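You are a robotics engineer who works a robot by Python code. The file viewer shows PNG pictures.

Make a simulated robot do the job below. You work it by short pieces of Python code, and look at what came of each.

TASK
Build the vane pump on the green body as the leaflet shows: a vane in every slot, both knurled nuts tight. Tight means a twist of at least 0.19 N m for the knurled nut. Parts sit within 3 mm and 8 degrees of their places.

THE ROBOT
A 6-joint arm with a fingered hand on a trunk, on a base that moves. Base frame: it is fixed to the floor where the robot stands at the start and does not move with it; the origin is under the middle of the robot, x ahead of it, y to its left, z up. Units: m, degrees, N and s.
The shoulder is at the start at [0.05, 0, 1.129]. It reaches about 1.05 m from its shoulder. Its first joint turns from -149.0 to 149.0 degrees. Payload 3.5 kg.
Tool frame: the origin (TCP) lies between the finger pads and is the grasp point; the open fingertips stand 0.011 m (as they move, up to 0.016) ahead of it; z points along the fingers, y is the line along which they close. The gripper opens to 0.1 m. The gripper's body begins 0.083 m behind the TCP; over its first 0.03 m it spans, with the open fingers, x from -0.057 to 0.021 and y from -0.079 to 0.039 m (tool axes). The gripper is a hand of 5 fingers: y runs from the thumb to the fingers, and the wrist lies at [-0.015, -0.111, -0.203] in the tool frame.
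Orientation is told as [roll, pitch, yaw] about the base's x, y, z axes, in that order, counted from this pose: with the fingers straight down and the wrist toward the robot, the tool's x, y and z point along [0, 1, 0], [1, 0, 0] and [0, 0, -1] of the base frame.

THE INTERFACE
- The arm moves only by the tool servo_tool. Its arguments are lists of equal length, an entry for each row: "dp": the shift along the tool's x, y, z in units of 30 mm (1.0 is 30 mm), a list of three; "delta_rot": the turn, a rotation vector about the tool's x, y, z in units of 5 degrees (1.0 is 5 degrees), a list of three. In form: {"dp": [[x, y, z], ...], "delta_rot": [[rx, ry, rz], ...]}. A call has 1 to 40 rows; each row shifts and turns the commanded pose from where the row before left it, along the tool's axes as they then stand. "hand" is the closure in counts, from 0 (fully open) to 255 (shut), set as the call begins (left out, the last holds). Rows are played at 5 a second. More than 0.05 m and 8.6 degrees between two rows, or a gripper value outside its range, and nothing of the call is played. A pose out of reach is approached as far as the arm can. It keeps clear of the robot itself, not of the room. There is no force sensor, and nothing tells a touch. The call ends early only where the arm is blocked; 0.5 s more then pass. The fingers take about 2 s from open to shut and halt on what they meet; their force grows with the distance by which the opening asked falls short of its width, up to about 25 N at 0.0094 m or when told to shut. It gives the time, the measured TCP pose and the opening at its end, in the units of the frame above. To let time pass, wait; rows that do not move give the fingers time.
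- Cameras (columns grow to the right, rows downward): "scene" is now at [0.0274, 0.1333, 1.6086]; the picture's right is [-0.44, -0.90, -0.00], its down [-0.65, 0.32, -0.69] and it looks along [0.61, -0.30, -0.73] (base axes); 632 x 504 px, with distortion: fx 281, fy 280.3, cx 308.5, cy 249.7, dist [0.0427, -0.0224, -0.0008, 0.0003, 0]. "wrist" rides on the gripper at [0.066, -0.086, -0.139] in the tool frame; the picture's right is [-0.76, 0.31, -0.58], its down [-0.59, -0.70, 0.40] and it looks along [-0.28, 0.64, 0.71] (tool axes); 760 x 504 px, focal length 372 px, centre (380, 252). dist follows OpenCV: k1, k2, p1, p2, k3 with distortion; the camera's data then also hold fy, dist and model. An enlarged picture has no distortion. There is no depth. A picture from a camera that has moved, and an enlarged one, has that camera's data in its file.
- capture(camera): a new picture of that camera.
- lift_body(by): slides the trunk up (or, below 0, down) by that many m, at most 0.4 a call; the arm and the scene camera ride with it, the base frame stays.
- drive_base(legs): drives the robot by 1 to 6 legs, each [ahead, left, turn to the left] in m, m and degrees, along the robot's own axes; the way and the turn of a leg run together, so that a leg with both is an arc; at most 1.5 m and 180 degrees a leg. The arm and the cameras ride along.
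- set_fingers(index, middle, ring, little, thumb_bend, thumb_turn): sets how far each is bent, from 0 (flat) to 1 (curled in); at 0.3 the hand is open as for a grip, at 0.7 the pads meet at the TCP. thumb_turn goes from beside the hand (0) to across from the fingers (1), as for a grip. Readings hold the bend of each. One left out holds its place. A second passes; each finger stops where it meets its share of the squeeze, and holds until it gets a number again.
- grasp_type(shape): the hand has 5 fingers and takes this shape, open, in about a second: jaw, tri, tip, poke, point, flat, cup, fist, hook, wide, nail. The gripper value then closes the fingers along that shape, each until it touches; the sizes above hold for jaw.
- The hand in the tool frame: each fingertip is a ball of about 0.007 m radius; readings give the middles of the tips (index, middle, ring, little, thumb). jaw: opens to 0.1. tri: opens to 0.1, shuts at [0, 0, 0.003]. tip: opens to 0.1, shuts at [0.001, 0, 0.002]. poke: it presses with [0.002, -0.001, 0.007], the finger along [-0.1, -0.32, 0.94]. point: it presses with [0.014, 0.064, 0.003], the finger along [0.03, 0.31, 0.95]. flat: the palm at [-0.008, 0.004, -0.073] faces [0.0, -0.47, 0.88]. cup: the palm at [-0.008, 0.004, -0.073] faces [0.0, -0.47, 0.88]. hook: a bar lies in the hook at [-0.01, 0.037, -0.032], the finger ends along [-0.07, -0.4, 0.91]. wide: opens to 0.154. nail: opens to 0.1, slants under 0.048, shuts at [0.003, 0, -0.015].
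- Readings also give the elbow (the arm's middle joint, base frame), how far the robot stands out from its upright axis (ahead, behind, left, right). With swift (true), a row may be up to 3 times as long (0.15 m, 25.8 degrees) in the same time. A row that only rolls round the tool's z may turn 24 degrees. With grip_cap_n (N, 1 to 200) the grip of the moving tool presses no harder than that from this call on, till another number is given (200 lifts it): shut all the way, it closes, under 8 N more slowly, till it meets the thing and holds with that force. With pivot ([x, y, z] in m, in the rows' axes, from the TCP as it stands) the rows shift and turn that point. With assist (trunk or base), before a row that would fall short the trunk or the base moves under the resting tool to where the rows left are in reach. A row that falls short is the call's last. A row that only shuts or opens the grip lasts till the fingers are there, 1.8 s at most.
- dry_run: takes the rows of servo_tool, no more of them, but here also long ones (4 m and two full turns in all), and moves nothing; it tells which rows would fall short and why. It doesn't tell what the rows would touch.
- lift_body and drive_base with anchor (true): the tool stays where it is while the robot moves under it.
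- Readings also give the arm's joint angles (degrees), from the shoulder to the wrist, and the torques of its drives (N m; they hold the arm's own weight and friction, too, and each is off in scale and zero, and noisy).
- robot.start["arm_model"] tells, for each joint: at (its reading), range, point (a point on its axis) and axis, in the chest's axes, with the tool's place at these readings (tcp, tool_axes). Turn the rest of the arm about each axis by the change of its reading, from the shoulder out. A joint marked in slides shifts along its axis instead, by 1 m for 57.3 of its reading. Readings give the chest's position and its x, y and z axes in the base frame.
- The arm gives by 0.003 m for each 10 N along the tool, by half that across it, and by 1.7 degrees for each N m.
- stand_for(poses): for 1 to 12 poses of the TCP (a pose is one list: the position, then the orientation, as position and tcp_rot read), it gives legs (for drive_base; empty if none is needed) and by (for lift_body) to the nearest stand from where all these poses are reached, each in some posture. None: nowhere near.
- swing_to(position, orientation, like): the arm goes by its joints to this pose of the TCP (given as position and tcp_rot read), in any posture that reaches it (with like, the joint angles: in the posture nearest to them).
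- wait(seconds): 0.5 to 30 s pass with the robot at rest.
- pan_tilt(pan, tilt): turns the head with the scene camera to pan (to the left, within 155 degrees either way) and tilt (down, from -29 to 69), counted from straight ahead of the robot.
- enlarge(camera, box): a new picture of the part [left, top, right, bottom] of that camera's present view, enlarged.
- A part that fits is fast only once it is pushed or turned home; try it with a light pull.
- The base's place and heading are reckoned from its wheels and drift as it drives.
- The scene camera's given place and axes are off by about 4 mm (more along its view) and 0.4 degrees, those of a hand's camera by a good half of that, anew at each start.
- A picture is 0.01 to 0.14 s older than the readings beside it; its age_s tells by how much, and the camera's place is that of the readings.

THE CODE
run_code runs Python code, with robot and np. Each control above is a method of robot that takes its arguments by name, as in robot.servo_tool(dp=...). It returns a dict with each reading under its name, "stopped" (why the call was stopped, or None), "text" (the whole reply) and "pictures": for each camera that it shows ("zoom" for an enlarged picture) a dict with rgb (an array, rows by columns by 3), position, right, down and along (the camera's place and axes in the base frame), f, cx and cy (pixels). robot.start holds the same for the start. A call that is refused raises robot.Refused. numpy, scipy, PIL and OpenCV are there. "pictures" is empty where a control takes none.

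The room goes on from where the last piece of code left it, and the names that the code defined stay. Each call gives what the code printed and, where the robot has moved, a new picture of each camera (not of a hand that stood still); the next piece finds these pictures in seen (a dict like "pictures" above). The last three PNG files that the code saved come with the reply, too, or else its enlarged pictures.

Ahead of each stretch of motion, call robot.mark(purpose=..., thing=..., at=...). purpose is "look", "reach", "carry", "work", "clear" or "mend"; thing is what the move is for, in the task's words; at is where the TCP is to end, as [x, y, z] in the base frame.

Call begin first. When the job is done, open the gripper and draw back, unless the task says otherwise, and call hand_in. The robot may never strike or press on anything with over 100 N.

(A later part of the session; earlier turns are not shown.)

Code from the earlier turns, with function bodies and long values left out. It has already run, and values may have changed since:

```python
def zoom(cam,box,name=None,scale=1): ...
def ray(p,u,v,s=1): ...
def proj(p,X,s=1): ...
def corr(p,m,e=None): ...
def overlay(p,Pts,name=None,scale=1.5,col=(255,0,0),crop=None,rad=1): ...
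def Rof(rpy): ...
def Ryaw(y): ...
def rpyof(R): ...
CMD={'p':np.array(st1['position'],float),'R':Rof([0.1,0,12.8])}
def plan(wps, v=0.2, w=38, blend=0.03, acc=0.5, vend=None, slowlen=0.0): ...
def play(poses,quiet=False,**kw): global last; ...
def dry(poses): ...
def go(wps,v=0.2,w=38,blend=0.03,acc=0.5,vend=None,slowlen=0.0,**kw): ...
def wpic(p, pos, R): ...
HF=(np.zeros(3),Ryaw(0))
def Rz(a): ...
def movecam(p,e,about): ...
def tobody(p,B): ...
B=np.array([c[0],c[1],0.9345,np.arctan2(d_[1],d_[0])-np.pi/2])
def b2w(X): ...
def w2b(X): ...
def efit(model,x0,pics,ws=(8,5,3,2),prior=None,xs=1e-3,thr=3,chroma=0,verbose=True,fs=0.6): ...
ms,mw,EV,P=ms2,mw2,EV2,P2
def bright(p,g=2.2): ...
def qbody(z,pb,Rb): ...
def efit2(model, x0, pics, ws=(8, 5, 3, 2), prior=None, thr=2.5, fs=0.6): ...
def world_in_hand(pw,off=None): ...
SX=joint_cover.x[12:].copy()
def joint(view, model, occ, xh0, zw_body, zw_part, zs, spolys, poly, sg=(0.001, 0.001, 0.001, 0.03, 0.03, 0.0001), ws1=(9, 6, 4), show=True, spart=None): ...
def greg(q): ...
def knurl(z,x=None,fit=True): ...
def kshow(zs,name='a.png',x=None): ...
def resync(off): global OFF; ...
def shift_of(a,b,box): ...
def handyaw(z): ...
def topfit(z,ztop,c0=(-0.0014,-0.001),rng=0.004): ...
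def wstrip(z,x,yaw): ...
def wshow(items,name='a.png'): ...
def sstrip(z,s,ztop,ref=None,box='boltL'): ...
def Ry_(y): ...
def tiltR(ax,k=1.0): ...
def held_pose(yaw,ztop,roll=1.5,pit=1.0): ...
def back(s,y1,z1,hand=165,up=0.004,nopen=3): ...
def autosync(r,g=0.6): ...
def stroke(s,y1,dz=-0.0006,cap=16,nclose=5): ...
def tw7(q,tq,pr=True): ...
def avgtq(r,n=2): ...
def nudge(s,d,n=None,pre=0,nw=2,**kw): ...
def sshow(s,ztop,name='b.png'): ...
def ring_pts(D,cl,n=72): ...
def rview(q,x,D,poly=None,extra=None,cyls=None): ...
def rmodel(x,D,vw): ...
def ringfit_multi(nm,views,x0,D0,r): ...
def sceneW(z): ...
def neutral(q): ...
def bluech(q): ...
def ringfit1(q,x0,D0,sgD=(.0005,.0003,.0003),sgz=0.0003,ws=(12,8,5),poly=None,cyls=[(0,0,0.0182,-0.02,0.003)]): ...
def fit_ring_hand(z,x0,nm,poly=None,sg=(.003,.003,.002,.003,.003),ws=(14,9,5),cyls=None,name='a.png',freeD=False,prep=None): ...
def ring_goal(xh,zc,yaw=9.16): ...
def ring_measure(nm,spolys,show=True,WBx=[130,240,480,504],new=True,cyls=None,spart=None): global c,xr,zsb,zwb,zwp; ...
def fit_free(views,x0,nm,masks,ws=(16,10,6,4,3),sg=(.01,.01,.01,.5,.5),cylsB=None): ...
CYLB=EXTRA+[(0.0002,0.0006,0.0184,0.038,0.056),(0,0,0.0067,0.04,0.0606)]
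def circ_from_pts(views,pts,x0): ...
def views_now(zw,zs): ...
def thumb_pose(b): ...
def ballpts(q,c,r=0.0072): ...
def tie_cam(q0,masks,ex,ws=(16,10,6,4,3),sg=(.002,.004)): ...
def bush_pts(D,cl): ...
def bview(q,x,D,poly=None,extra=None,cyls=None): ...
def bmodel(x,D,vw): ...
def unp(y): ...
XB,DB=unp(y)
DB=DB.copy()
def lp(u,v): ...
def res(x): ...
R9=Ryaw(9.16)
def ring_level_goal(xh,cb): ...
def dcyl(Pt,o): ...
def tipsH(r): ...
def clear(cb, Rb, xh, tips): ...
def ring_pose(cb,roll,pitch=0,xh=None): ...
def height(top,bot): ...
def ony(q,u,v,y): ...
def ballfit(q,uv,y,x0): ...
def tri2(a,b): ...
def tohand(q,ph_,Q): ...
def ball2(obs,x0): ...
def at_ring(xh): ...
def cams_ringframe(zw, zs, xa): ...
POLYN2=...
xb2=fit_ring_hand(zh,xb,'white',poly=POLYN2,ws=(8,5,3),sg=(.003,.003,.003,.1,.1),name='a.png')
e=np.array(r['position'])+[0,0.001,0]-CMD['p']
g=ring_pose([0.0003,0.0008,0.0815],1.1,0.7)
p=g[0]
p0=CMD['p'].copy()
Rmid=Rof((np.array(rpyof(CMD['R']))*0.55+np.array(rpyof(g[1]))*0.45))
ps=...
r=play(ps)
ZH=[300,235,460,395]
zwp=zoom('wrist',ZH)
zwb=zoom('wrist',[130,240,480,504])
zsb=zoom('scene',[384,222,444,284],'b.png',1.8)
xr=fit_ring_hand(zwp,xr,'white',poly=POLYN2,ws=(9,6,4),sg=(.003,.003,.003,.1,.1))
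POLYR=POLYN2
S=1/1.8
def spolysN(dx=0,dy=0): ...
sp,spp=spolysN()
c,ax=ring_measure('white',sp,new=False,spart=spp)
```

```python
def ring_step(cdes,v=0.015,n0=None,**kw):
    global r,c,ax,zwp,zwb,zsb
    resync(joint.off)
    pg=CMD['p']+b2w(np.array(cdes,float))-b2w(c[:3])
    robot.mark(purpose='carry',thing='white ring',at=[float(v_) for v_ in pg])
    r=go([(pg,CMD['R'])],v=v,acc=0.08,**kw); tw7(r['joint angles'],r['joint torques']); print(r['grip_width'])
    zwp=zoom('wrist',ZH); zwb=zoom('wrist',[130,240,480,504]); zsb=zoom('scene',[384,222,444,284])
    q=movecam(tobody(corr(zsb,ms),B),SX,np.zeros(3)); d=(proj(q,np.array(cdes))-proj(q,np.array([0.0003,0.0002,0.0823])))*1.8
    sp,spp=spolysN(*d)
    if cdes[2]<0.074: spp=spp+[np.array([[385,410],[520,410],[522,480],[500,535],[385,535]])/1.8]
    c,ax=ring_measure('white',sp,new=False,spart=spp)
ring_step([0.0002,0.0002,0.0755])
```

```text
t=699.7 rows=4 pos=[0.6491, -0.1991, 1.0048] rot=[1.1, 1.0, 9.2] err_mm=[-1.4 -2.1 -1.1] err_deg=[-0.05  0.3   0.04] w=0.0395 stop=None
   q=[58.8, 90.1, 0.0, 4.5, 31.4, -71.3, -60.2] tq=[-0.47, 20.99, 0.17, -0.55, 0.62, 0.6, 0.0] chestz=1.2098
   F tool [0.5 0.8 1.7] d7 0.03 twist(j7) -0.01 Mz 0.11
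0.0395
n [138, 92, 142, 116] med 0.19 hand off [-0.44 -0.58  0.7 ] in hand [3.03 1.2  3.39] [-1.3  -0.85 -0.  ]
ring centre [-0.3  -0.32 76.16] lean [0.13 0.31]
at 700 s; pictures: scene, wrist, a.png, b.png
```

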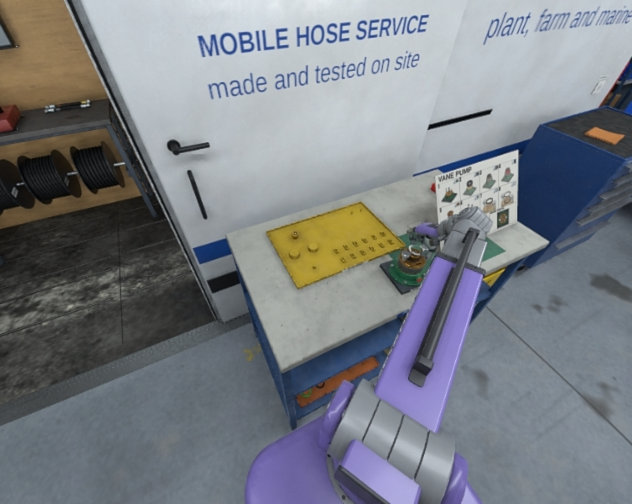

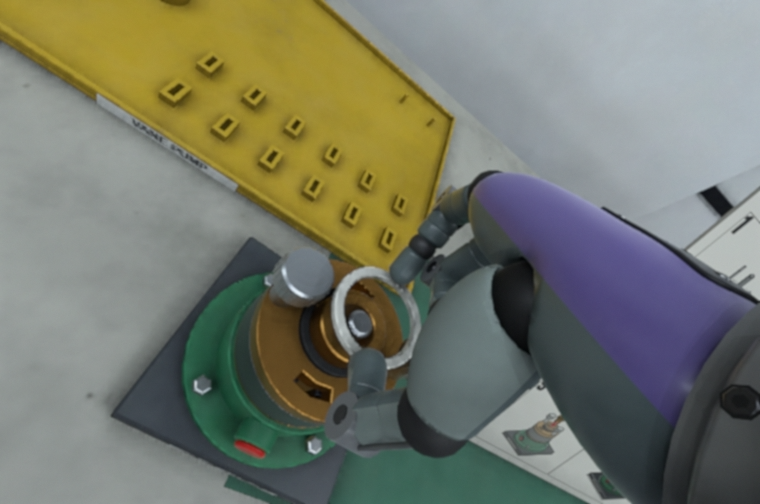

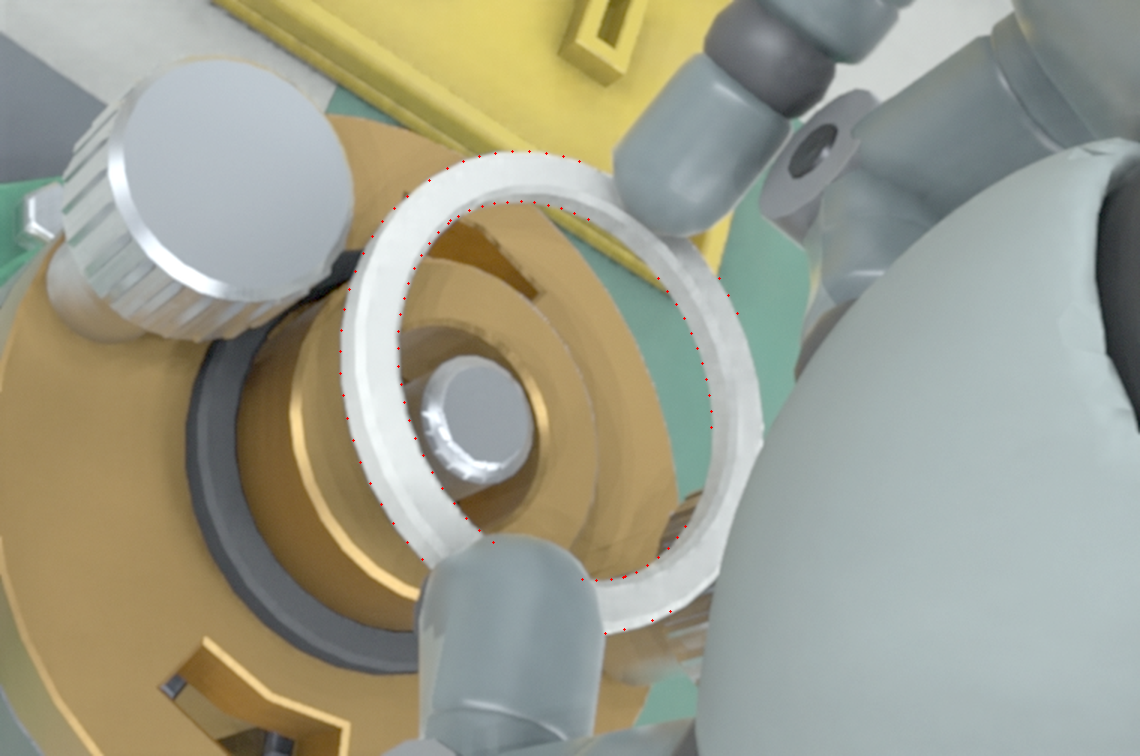

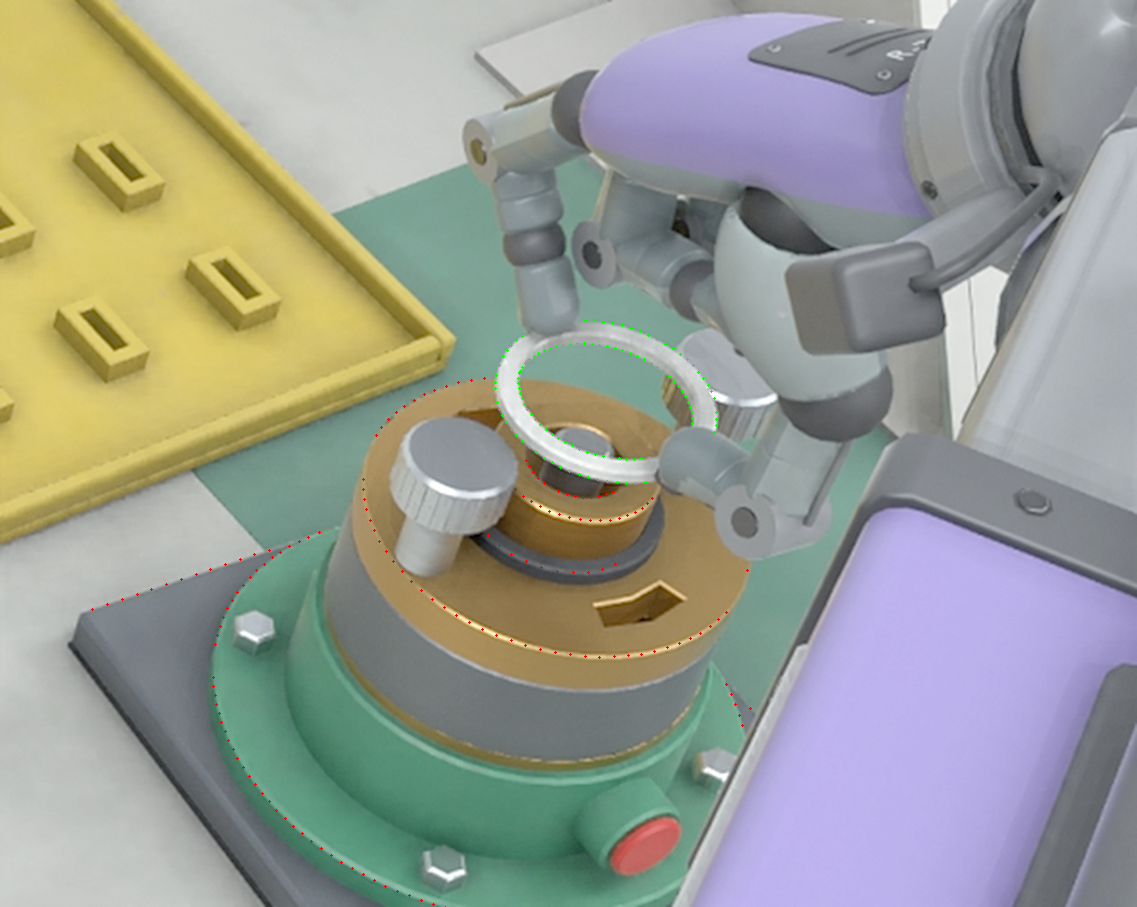

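```python
ring_step([0.0003,0.0006,0.060],v=0.015)
```

```text
t=701.6 rows=7 pos=[0.6499, -0.196, 0.9904] rot=[1.1, 1.0, 9.2] err_mm=[-0.6  0.6 -0.1] err_deg=[-0.05  0.3   0.04] w=0.0395 stop=None
   q=[58.7, 88.4, 0.0, 4.5, 31.6, -69.8, -61.0] tq=[-0.72, 20.83, -0.14, -1.15, 0.7, 0.58, -0.01] chestz=1.2098
   F tool [0.7 1.1 1.6] d7 0.02 twist(j7) -0.03 Mz 0.08
0.0395
n [114, 84, 113, 85] med 0.19 hand off [ 0.53  0.34 -0.48] in hand [3.07 1.15 3.29] [-1.26 -0.99  0.  ]
ring centre [ 0.91  0.8  59.43] lean [0.01 0.21]
at 702 s; pictures: scene, wrist, a.png, b.png
```

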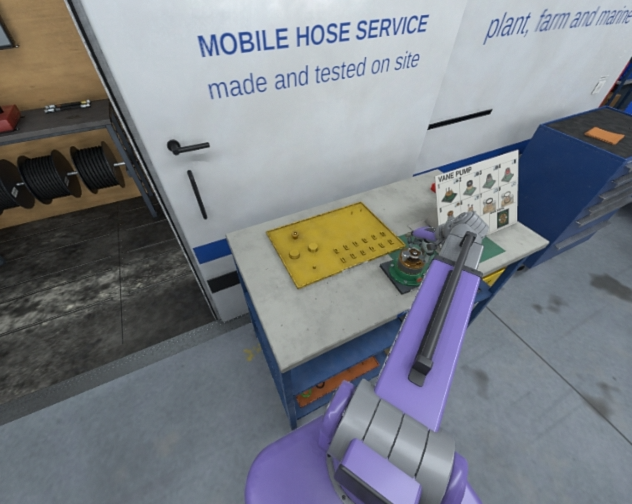

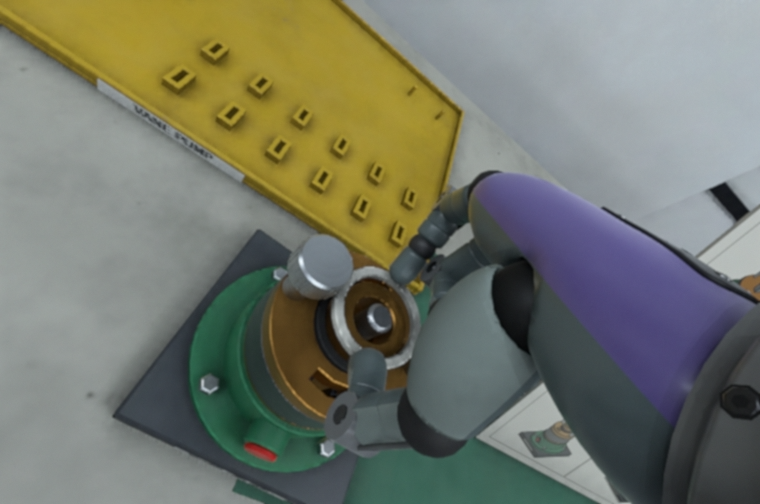

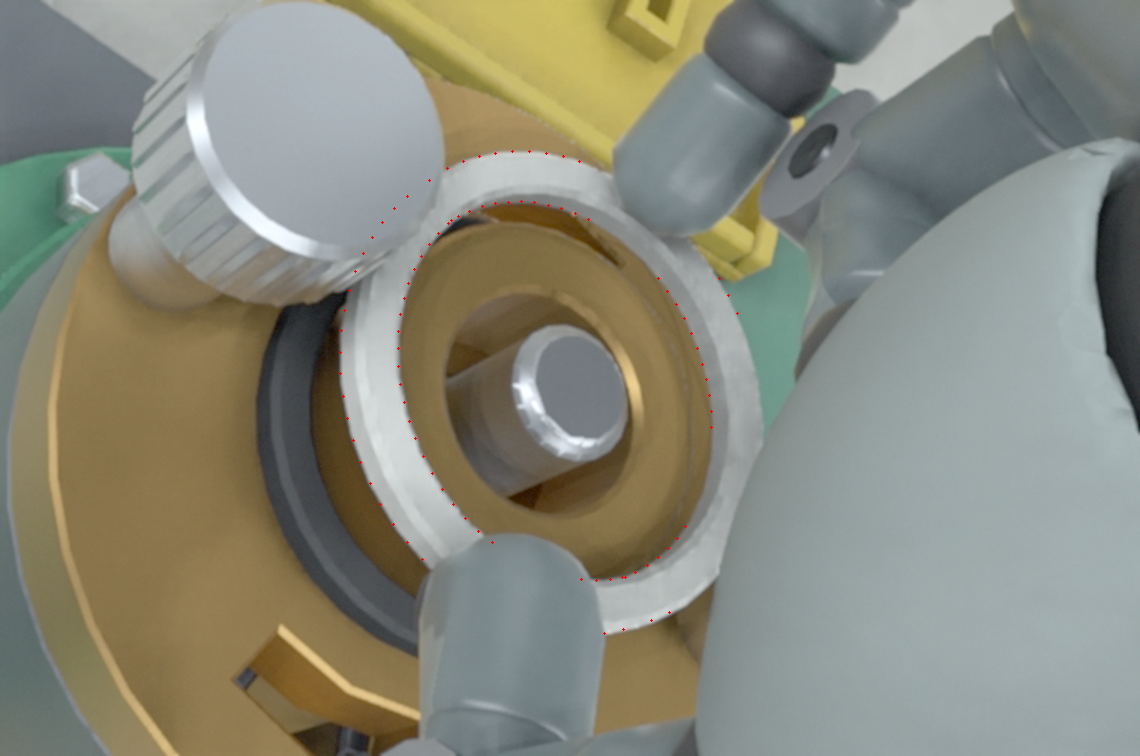

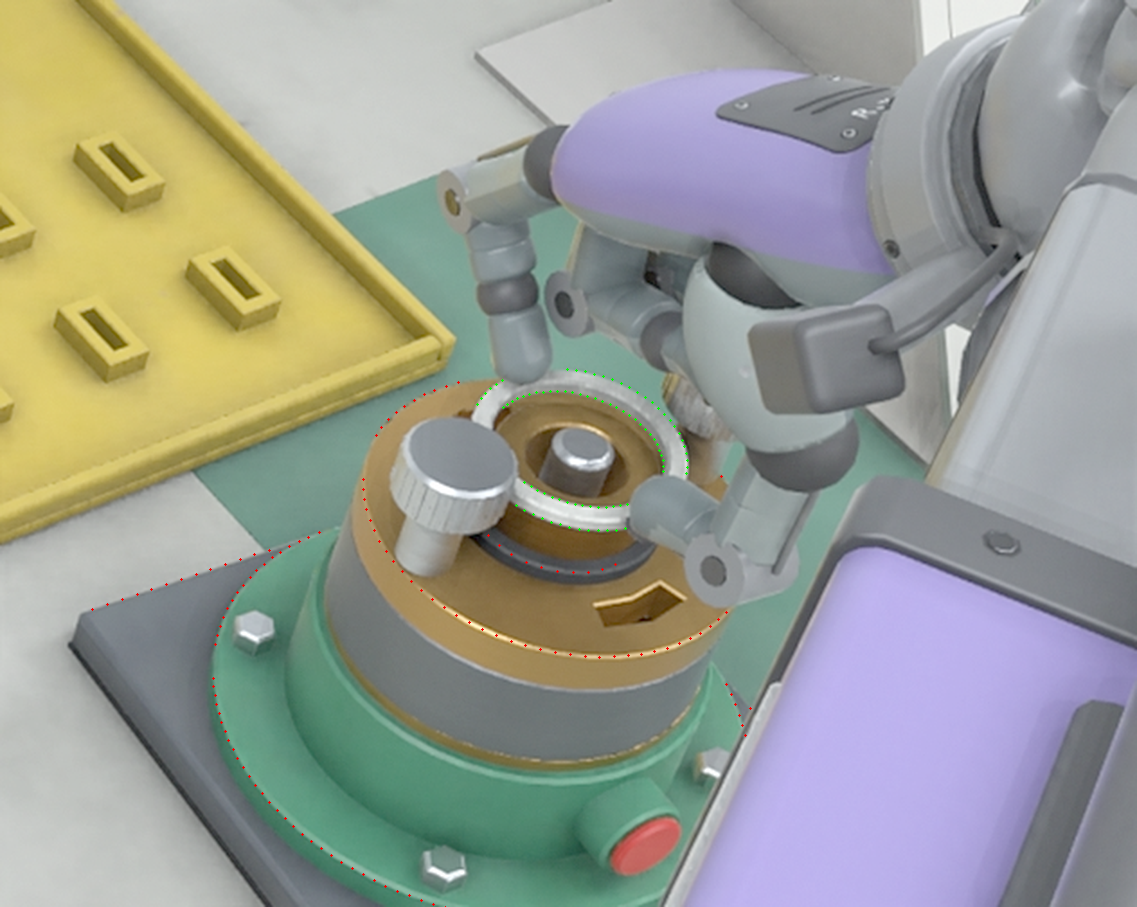

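```python
resync(joint.off)
p0=CMD['p'].copy(); dxy=Rz(B[3])@np.array([0.0003-c[0],0.0006-c[1],0])
p1=p0+dxy+[0,0,-0.0004]; pg=p0+dxy+[0,0,0.0535-c[2]]
robot.mark(purpose='carry',thing='white ring',at=[float(v_) for v_ in pg])
ps=[(p1,CMD['R'])]+[(p1+(pg-p1)*s,CMD['R']) for s in (0.15,0.42,0.72,1.0)]
r=play(ps); tw7(r['joint angles'],r['joint torques']); print(r['grip_width'],r['fingertips'])
zwp=zoom('wrist',ZH); zwb=zoom('wrist',[130,240,480,504]); zsb=zoom('scene',[384,222,444,284])
q=movecam(tobody(corr(zsb,ms),B),SX,np.zeros(3)); d=(proj(q,np.array([0,0,.0535]))-proj(q,np.array([0.0003,0.0002,0.0823])))*1.8
sp,spp=spolysN(*d); spp=spp+[np.array([[385,410],[520,410],[522,480],[500,535],[385,535]])/1.8]
c,ax=ring_measure('white',sp,new=False,spart=spp,cyls=[(0,0,0.018,-0.02,0.003)])
```

```text
t=703.0 rows=5 pos=[0.65, -0.1962, 0.9834] rot=[1.2, 1.0, 9.3] err_mm=[-0.5  0.3 -0.6] err_deg=[0.05 0.31 0.14] w=0.0395 stop=None
   q=[58.8, 87.8, 0.0, 4.5, 31.7, -69.4, -61.4] tq=[0.58, 20.55, 0.57, -1.57, 0.7, 0.47, -0.09] chestz=1.2098
   F tool [-0.2 -0.5  1. ] d7 -0.06 twist(j7) -0.07 Mz -0.07
0.0395 [[0.0012, 0.0275, -0.0147], [-0.0078, -0.0156, -0.0458], [-0.0228, -0.0187, -0.053], [-0.0323, -0.0172, -0.0617], [0.0021, -0.0247, -0.0139]]
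n [126, 65, 114, 55] med 0.21 hand off [-0.56  0.63  0.5 ] in hand [2.96 1.19 3.35] [-1.23 -0.76 -0.  ]
ring centre [-0.26  1.36 54.06] lean [0.27 0.17]
at 703 s; pictures: scene, wrist, a.png, b.png
```

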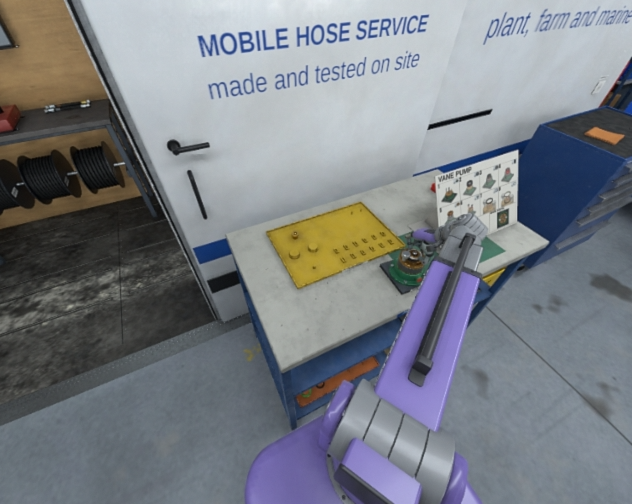

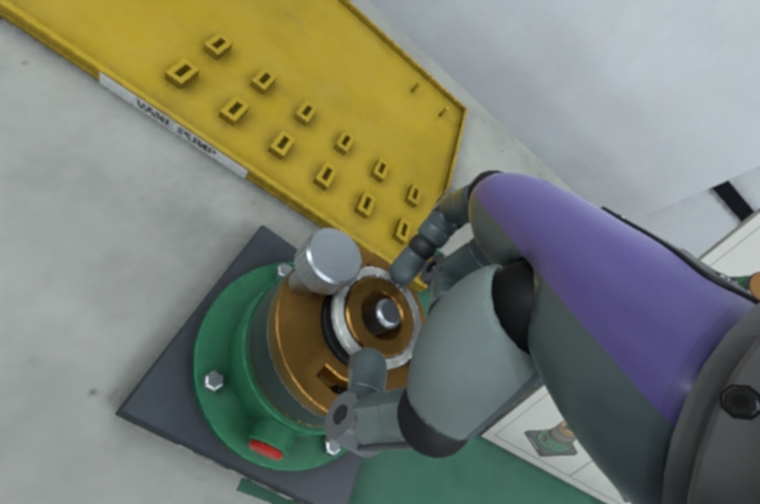

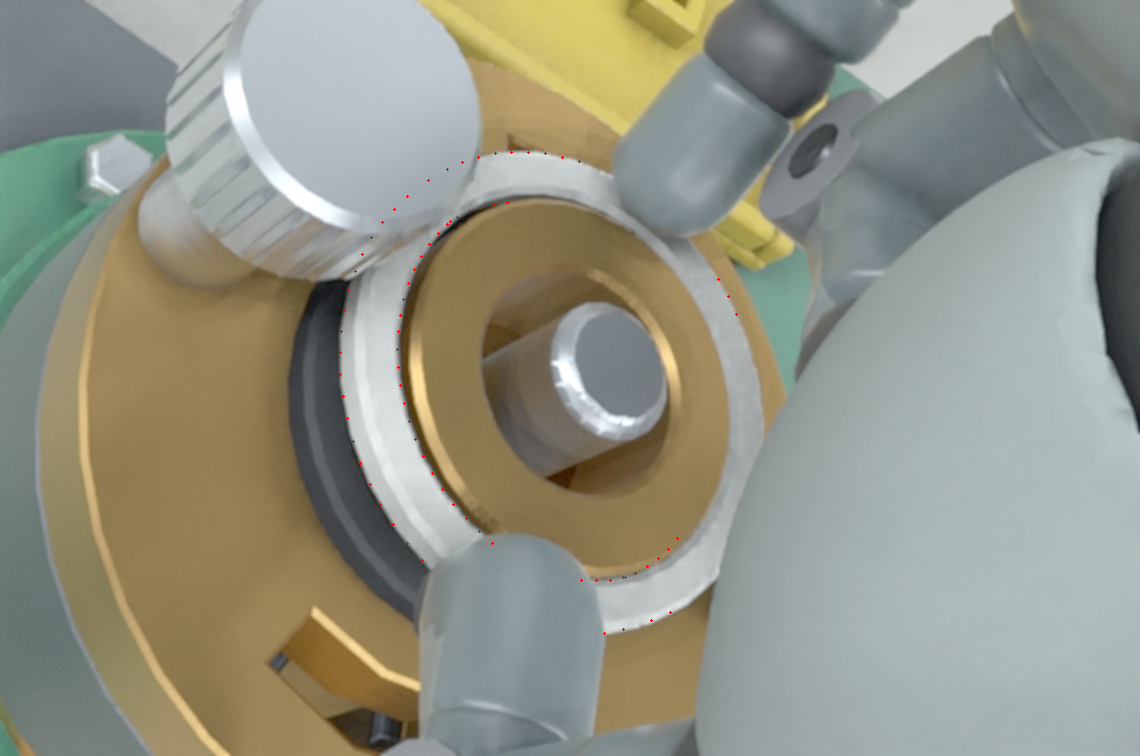

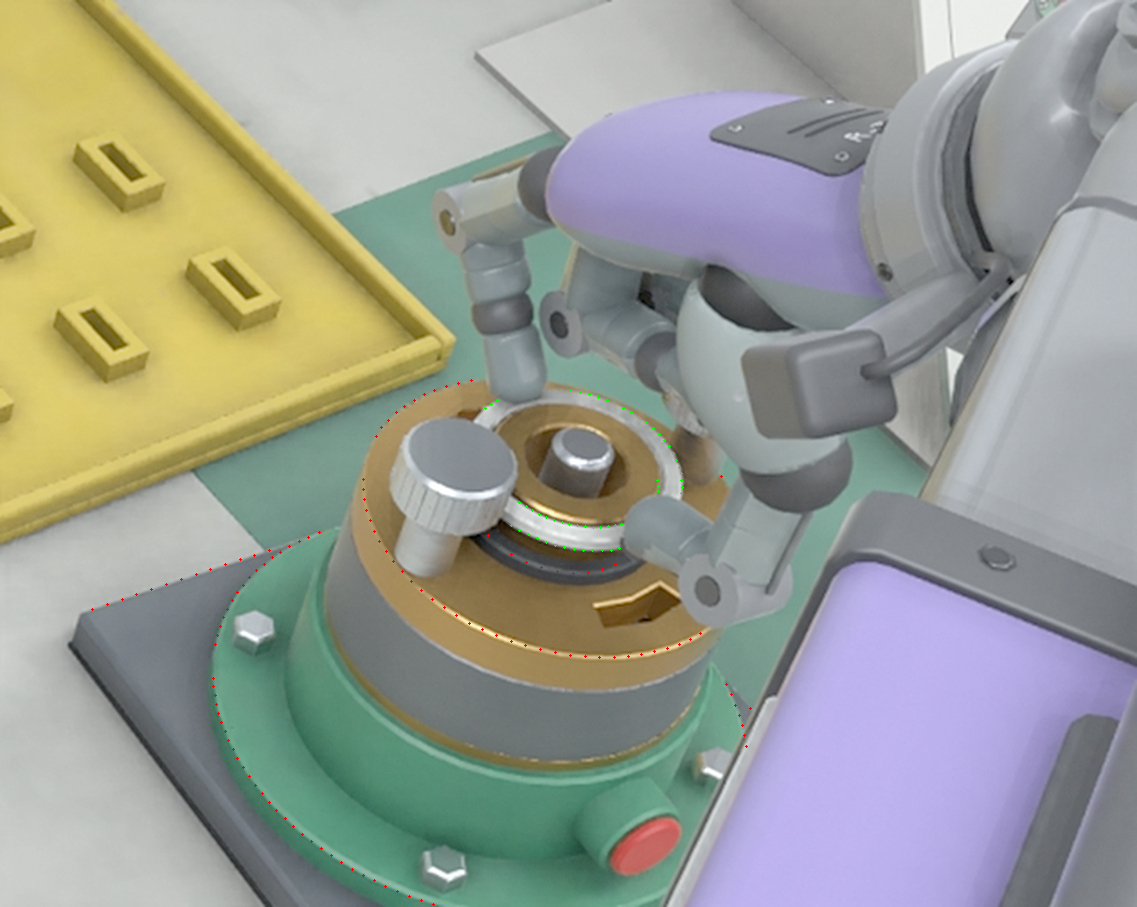

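```python
pg=CMD['p']+[0,-0.0003,-0.0015]
robot.mark(purpose='clear',thing='white ring',at=[float(v_) for v_ in pg])
r=play([(pg,CMD['R'])]*4,hand=122); tw7(r['joint angles'],r['joint torques']); print(r['grip_width'],r['fingertips'])
zwp=zoom('wrist',[280,230,450,400],'a.png',1.6); zwb=zoom('wrist',[130,240,480,504]); zsb=zoom('scene',[396,236,432,272],'b.png',1.8)
```

```text
t=704.3 rows=4 pos=[0.6502, -0.1971, 0.9824] rot=[1.2, 1.0, 9.3] err_mm=[-0.3 -0.3 -0.1] err_deg=[0.05 0.31 0.14] w=0.0521 stop=None
   q=[58.8, 87.7, 0.0, 4.5, 31.8, -69.2, -61.5] tq=[0.02, 21.28, 0.48, -1.81, 0.78, 0.48, 0.05] chestz=1.2098
   F tool [0.5 0.1 0.2] d7 0.08 twist(j7) 0.05 Mz 0.08
0.0521 [[0.0008, 0.0335, -0.0105], [-0.0069, -0.0122, -0.0329], [-0.0225, -0.0168, -0.0429], [-0.033, -0.0156, -0.0517], [-0.0004, -0.0341, -0.0116]]
at 704 s; pictures: scene, wrist, a.png, b.png
```

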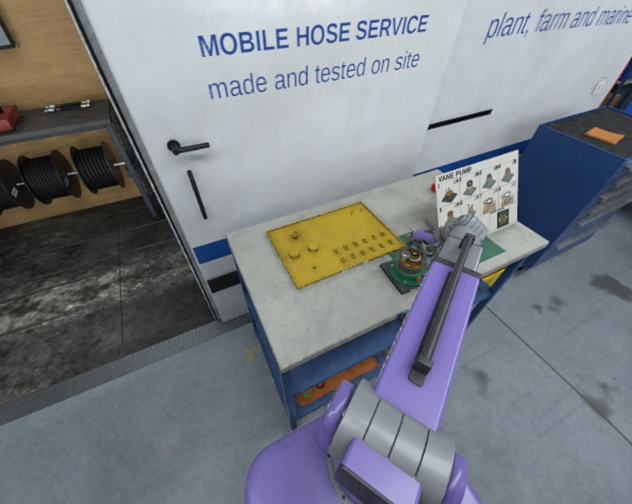

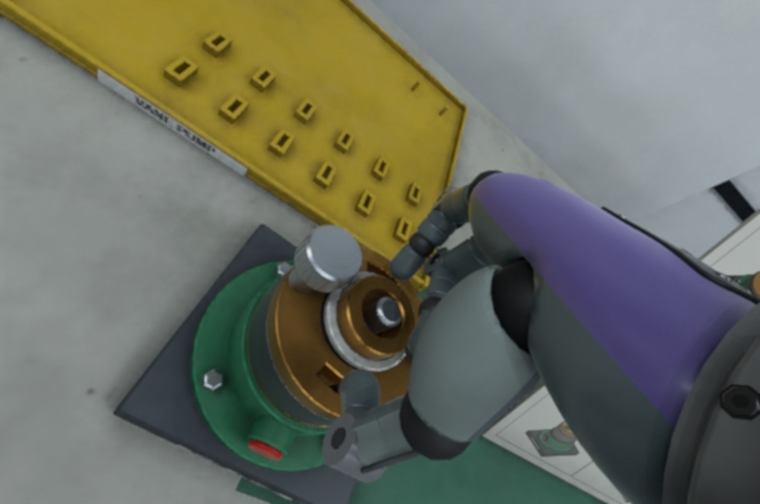

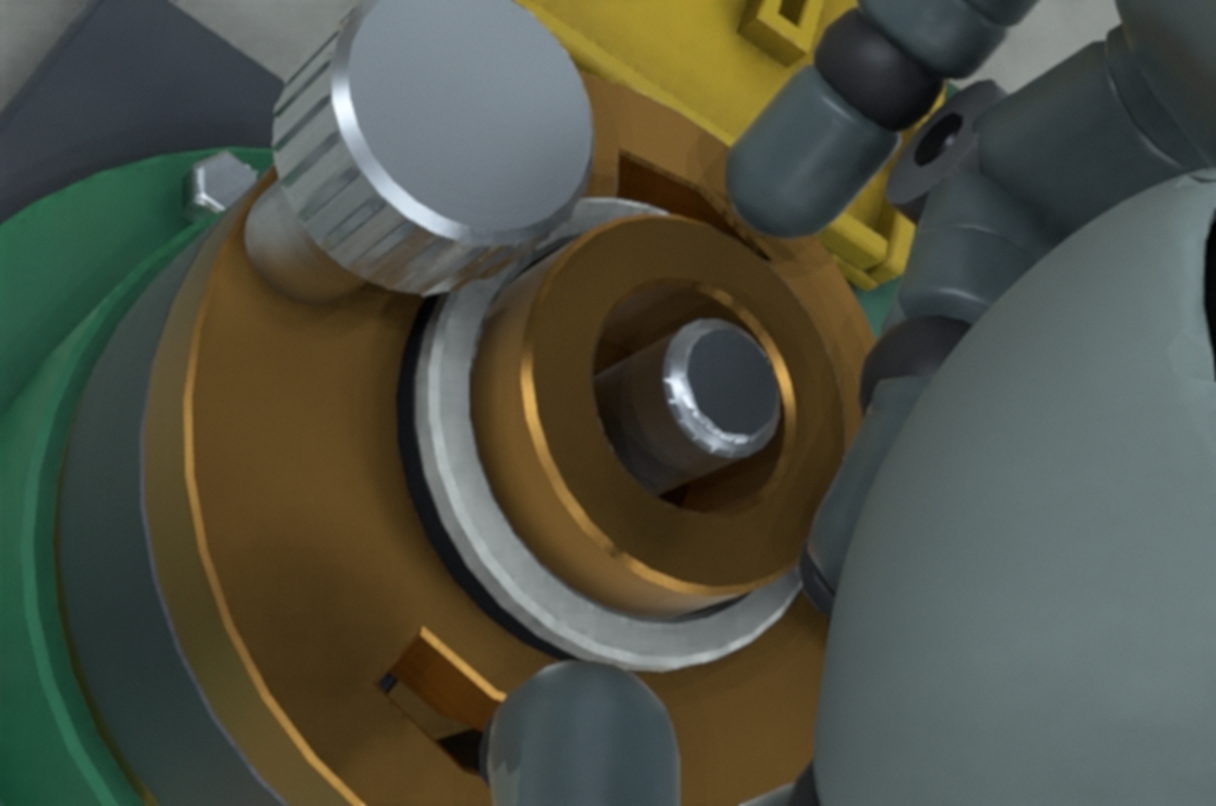

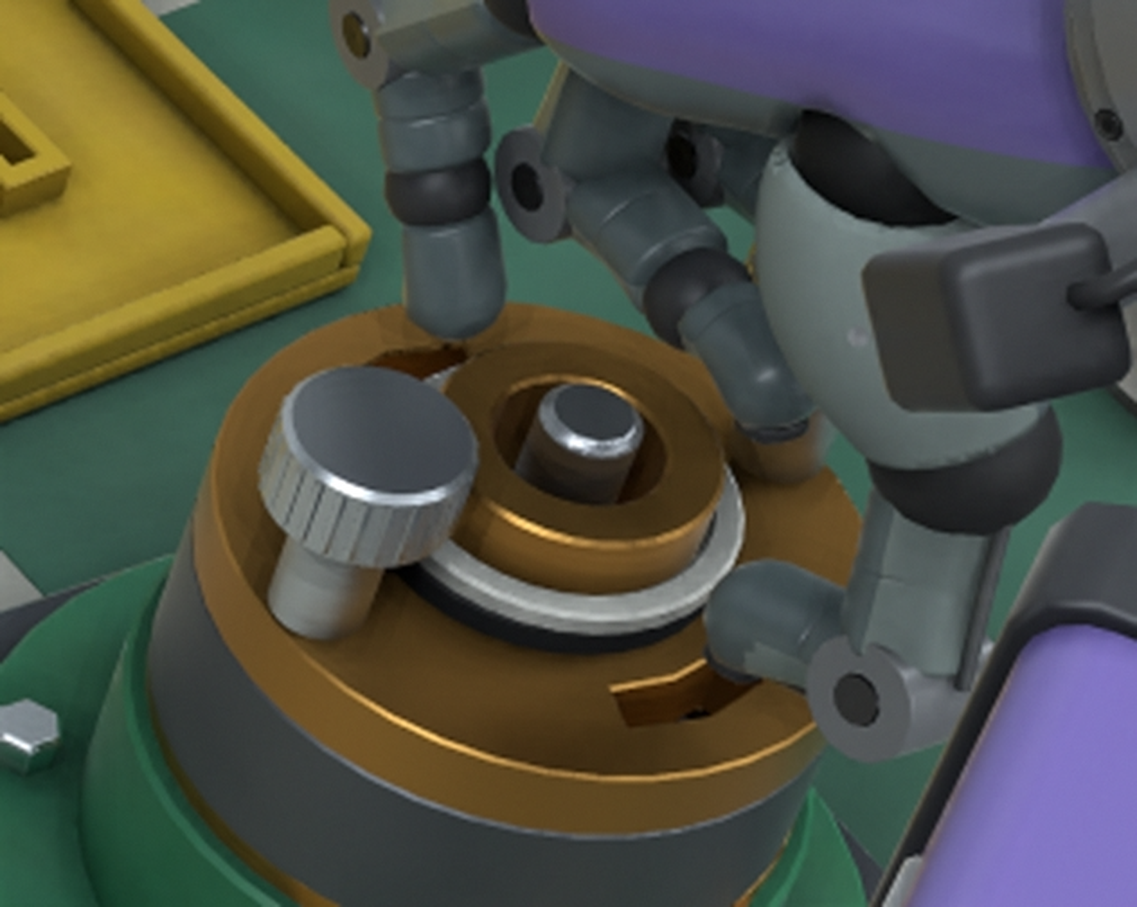

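```python
resync(joint.off*0.5)
p0=w2b(CMD['p']); Rb0=Rz(-B[3])@CMD['R']@Ryaw(0).T
qwb=qbody(zwb,p0,Rb0); ex=[(0,0,0.0248,.038,.048)]
mw_=[np.array(proj(qwb,[qbody(dict(seen['wrist']),p0,Rb0)['position']+ray(qbody(dict(seen['wrist']),p0,Rb0),u,v)[1]*0.2 for u,v in [[470,170],[386,258],[392,284],[420,284],[400,345],[402,390],[385,395],[383,372],[360,365],[336,376],[336,410],[318,430],[330,480],[400,504],[760,504],[760,290]]]))]
qwb2,Pw=tie_cam(qwb,mw_,ex,ws=(8,5,3))
# same correction for the close picture
qwp=qbody(zwp,p0,Rb0)
for k in ('position','right','down','along'): qwp[k]=qwb2[k]
qs=movecam(tobody(corr(zsb,ms),B),SX,np.zeros(3))
ms_=[np.array([[700,560],[700,700],[1137,907],[1137,0],[330,0],[405,340],[470,345],[520,300],[640,300],[740,440],[830,450],[850,560]])/1.8]
qs2,Ps=tie_cam(qs,ms_,ex,ws=(6,4,3))
mwp=[np.array([[800,560],[860,340],[1216,0],[1216,806],[480,806],[500,680],[590,655],[660,690],[690,806],[810,806]])/1.6]
xw_,pts=fit_free([bluech(qwp),bluech(qs2)],np.r_[0.0003,0.0008,0.045,0,0,0],'white',[mwp,ms_],ws=(8,5,3),sg=(.003,.003,.003,.1,.1),cylsB=CYLB)
overlay(bright(qwp),pts[0],'a.png',scale=1.6); overlay(bright(qs2),[Ps,pts[1]],'b.png',scale=1.8)
```

```text
cam [ 0.65 -0.27  0.44] [-0.11  0.35  0.28] [168] 0.27
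cam [-0.22  0.47  0.8 ] [0.   0.01 0.  ] [135] 0.27
[ 0.11  0.79 45.76] axis [-0.006  0.003  1.   ] tilt 0.4 [75, 59] 0.46
at 704 s; pictures: a.png, b.png
```

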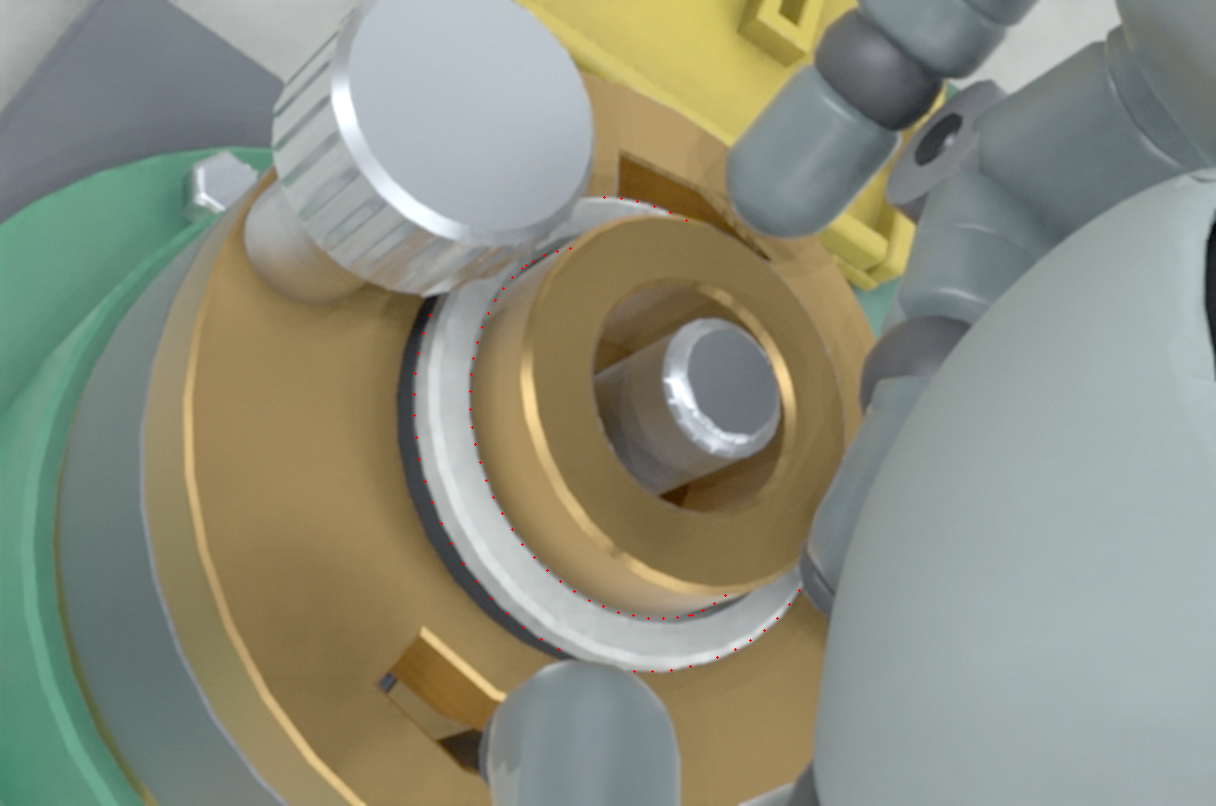

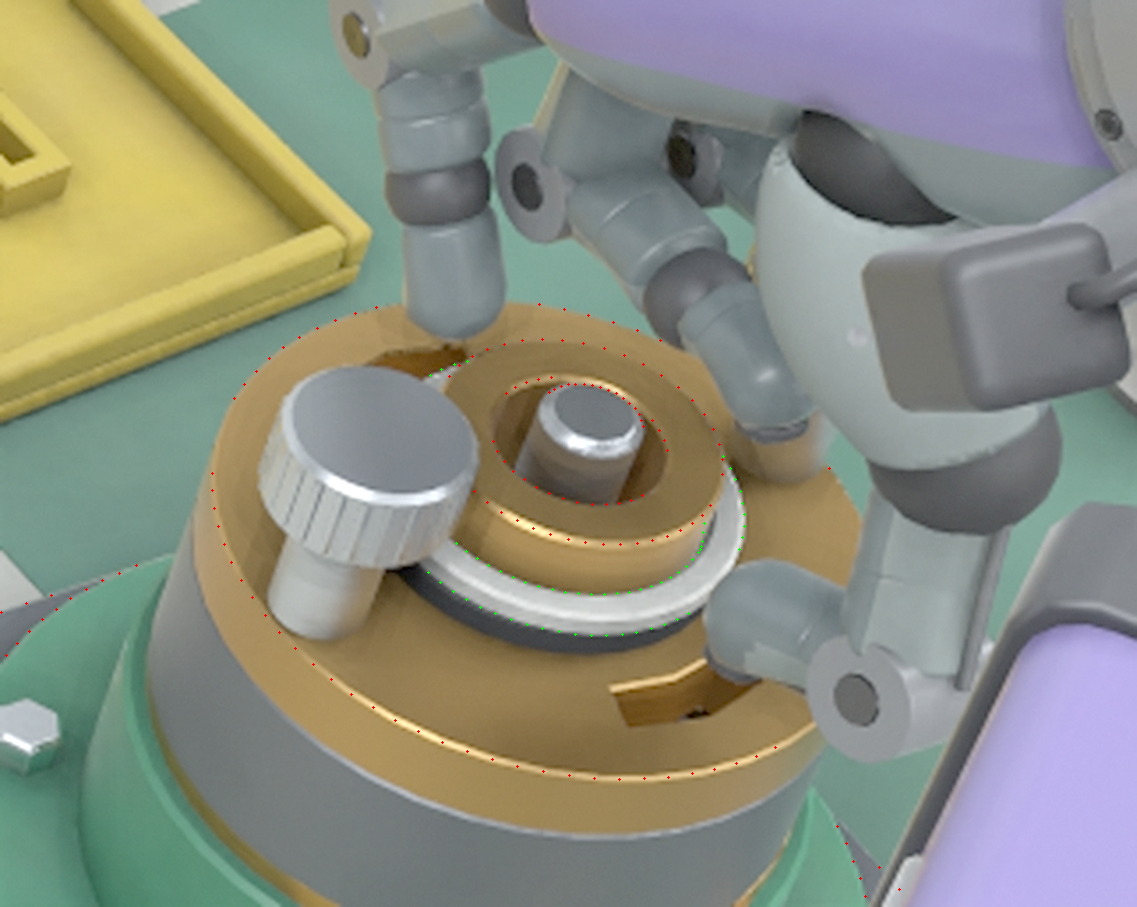

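```python
pb=XB[:3].copy(); print(pb,DB)
p0=CMD['p'].copy()
wps=[(p0+[0,0,0.048],9.16),((0.80,0.0,1.015),9.16),(pb+[-0.004,-0.004,0.06],9.16),(pb+[0.002,0,0.036],9.16)]
ps=plan(wps,v=0.25,blend=[0.014,0.06,0.03],vend=0.08,slowlen=0.01)
print(len(ps),dry(ps+[(pb+[0.002,0,0.0],R9)])[:200])
for a,_ in ps: print((w2b(a)*1e3).round(0),end=' ')
```

```text
[0.926  0.1616 0.9104] [0.0148 0.0079 0.0105 0.0269 0.0074]
13 every row is in reach
fingertips at the last pose, as now bent (base frame): [[0.96, 0.167, 0.919], [0.917, 0.151, 0.941], [0.914, 0.135, 0.951], [0.917, 0.126, 0.96], [0.894, 0.155, 0.92]]
[-3. -0. 61.] [-2.  1. 91.] [31. 32. 94.] [67. 66. 91.] [103. 100.  88.] [139. 134.  84.] [174. 168.  79.] [210. 201.  71.] [245. 234.  60.] [280. 267.  49.] [312. 296.  39.] [325. 308.  22.] [328. 309.  13.]
at 704 s; pictures: scene, wrist
```

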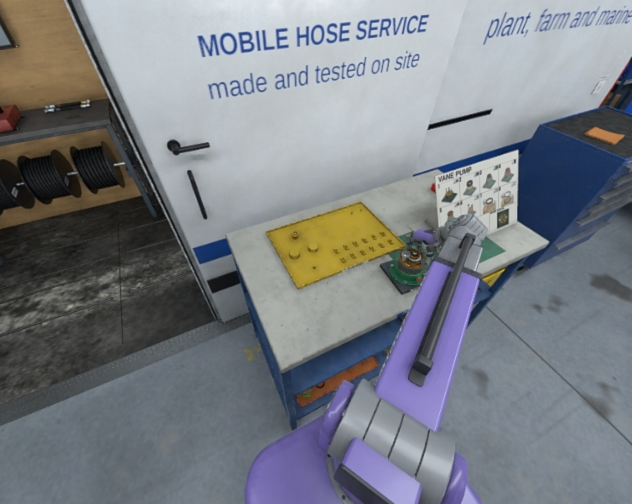

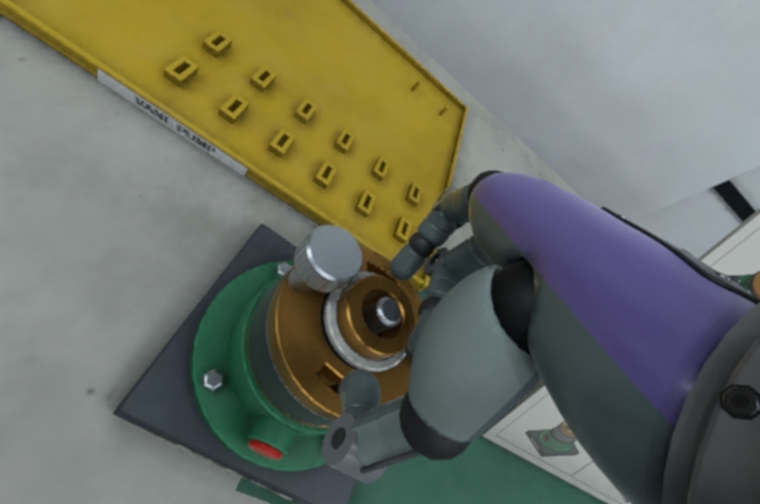

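```python
robot.mark(purpose='reach',thing='bronze bush',at=[float(v) for v in pb+[0.002,0,0.001]])
r=play(ps)
r=robot.grasp_type(shape='tri'); last=r
print(r['fingertips'],r['position'])
zh=zoom('wrist',[270,275,400,390])
def fit_bush_hand(z,x0,poly=None,sg=(.002,.002,.002,.004,.004),ws=(14,9,5,3),name='a.png',D=None):
    D=DB if D is None else D
    q=wpic(z,*HF); x=np.array(x0,float); x0=x.copy()
    for it in range(2):
        vw=bview(q,x,D,poly)
        x=efit2(lambda x,v:bmodel(x,D,v),x,[vw],ws=ws if it==0 else ws[-2:],prior=lambda x:(x-x0)/np.r_[sg,1e-4],thr=1.2)
    print('bush in hand',(x[:3]*1e3).round(2),np.degrees(x[3:5]).round(2),'n',efit.n,'med %.2f'%efit.med,'sd',(efit.sd[:3]*1e3).round(2),np.degrees(efit.sd[3:5]).round(2))
    if name: _,Pt,T,rg=bmodel(x,D,vw); overlay(bright(q),[Pt[~rg],Pt[rg]],name,scale=1.5)
    return x
x0=world_in_hand(pb); print('pred',(x0[:3]*1e3).round(2))
xbh=fit_bush_hand(zh,x0)
zp=zoom('scene',[394,240,430,276],'b.png',1.6)
```

```text
t=707.8 rows=13 pos=[0.93, 0.1623, 0.9455] rot=[-0.1, 0.1, 9.2] err_mm=[ 2.   0.7 -0.9] err_deg=[-0.11  0.08  0.04] w=0.052 stop=None
   q=[16.2, 84.8, 0.0, 10.7, 10.0, -48.9, -16.9] tq=[0.59, 25.41, 0.48, -2.51, 0.32, 0.99, -0.08] chestz=1.2094
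[[0.0076, 0.0546, 0.0005], [-0.009, 0.0535, 0.0041], [-0.0238, -0.0163, -0.0413], [-0.0329, -0.0159, -0.049], [0.0004, -0.0562, 0.0029]] [0.9298, 0.1616, 0.9451]
pred [ -1.97   0.32 -36.  ]
bush in hand [ -3.35   1.4  -35.22] [ 0.05 -0.01] n [90] med 0.65 sd [0.15 0.12 0.33] [0.16 0.16]
at 709 s; pictures: scene, wrist, a.png, b.png
```

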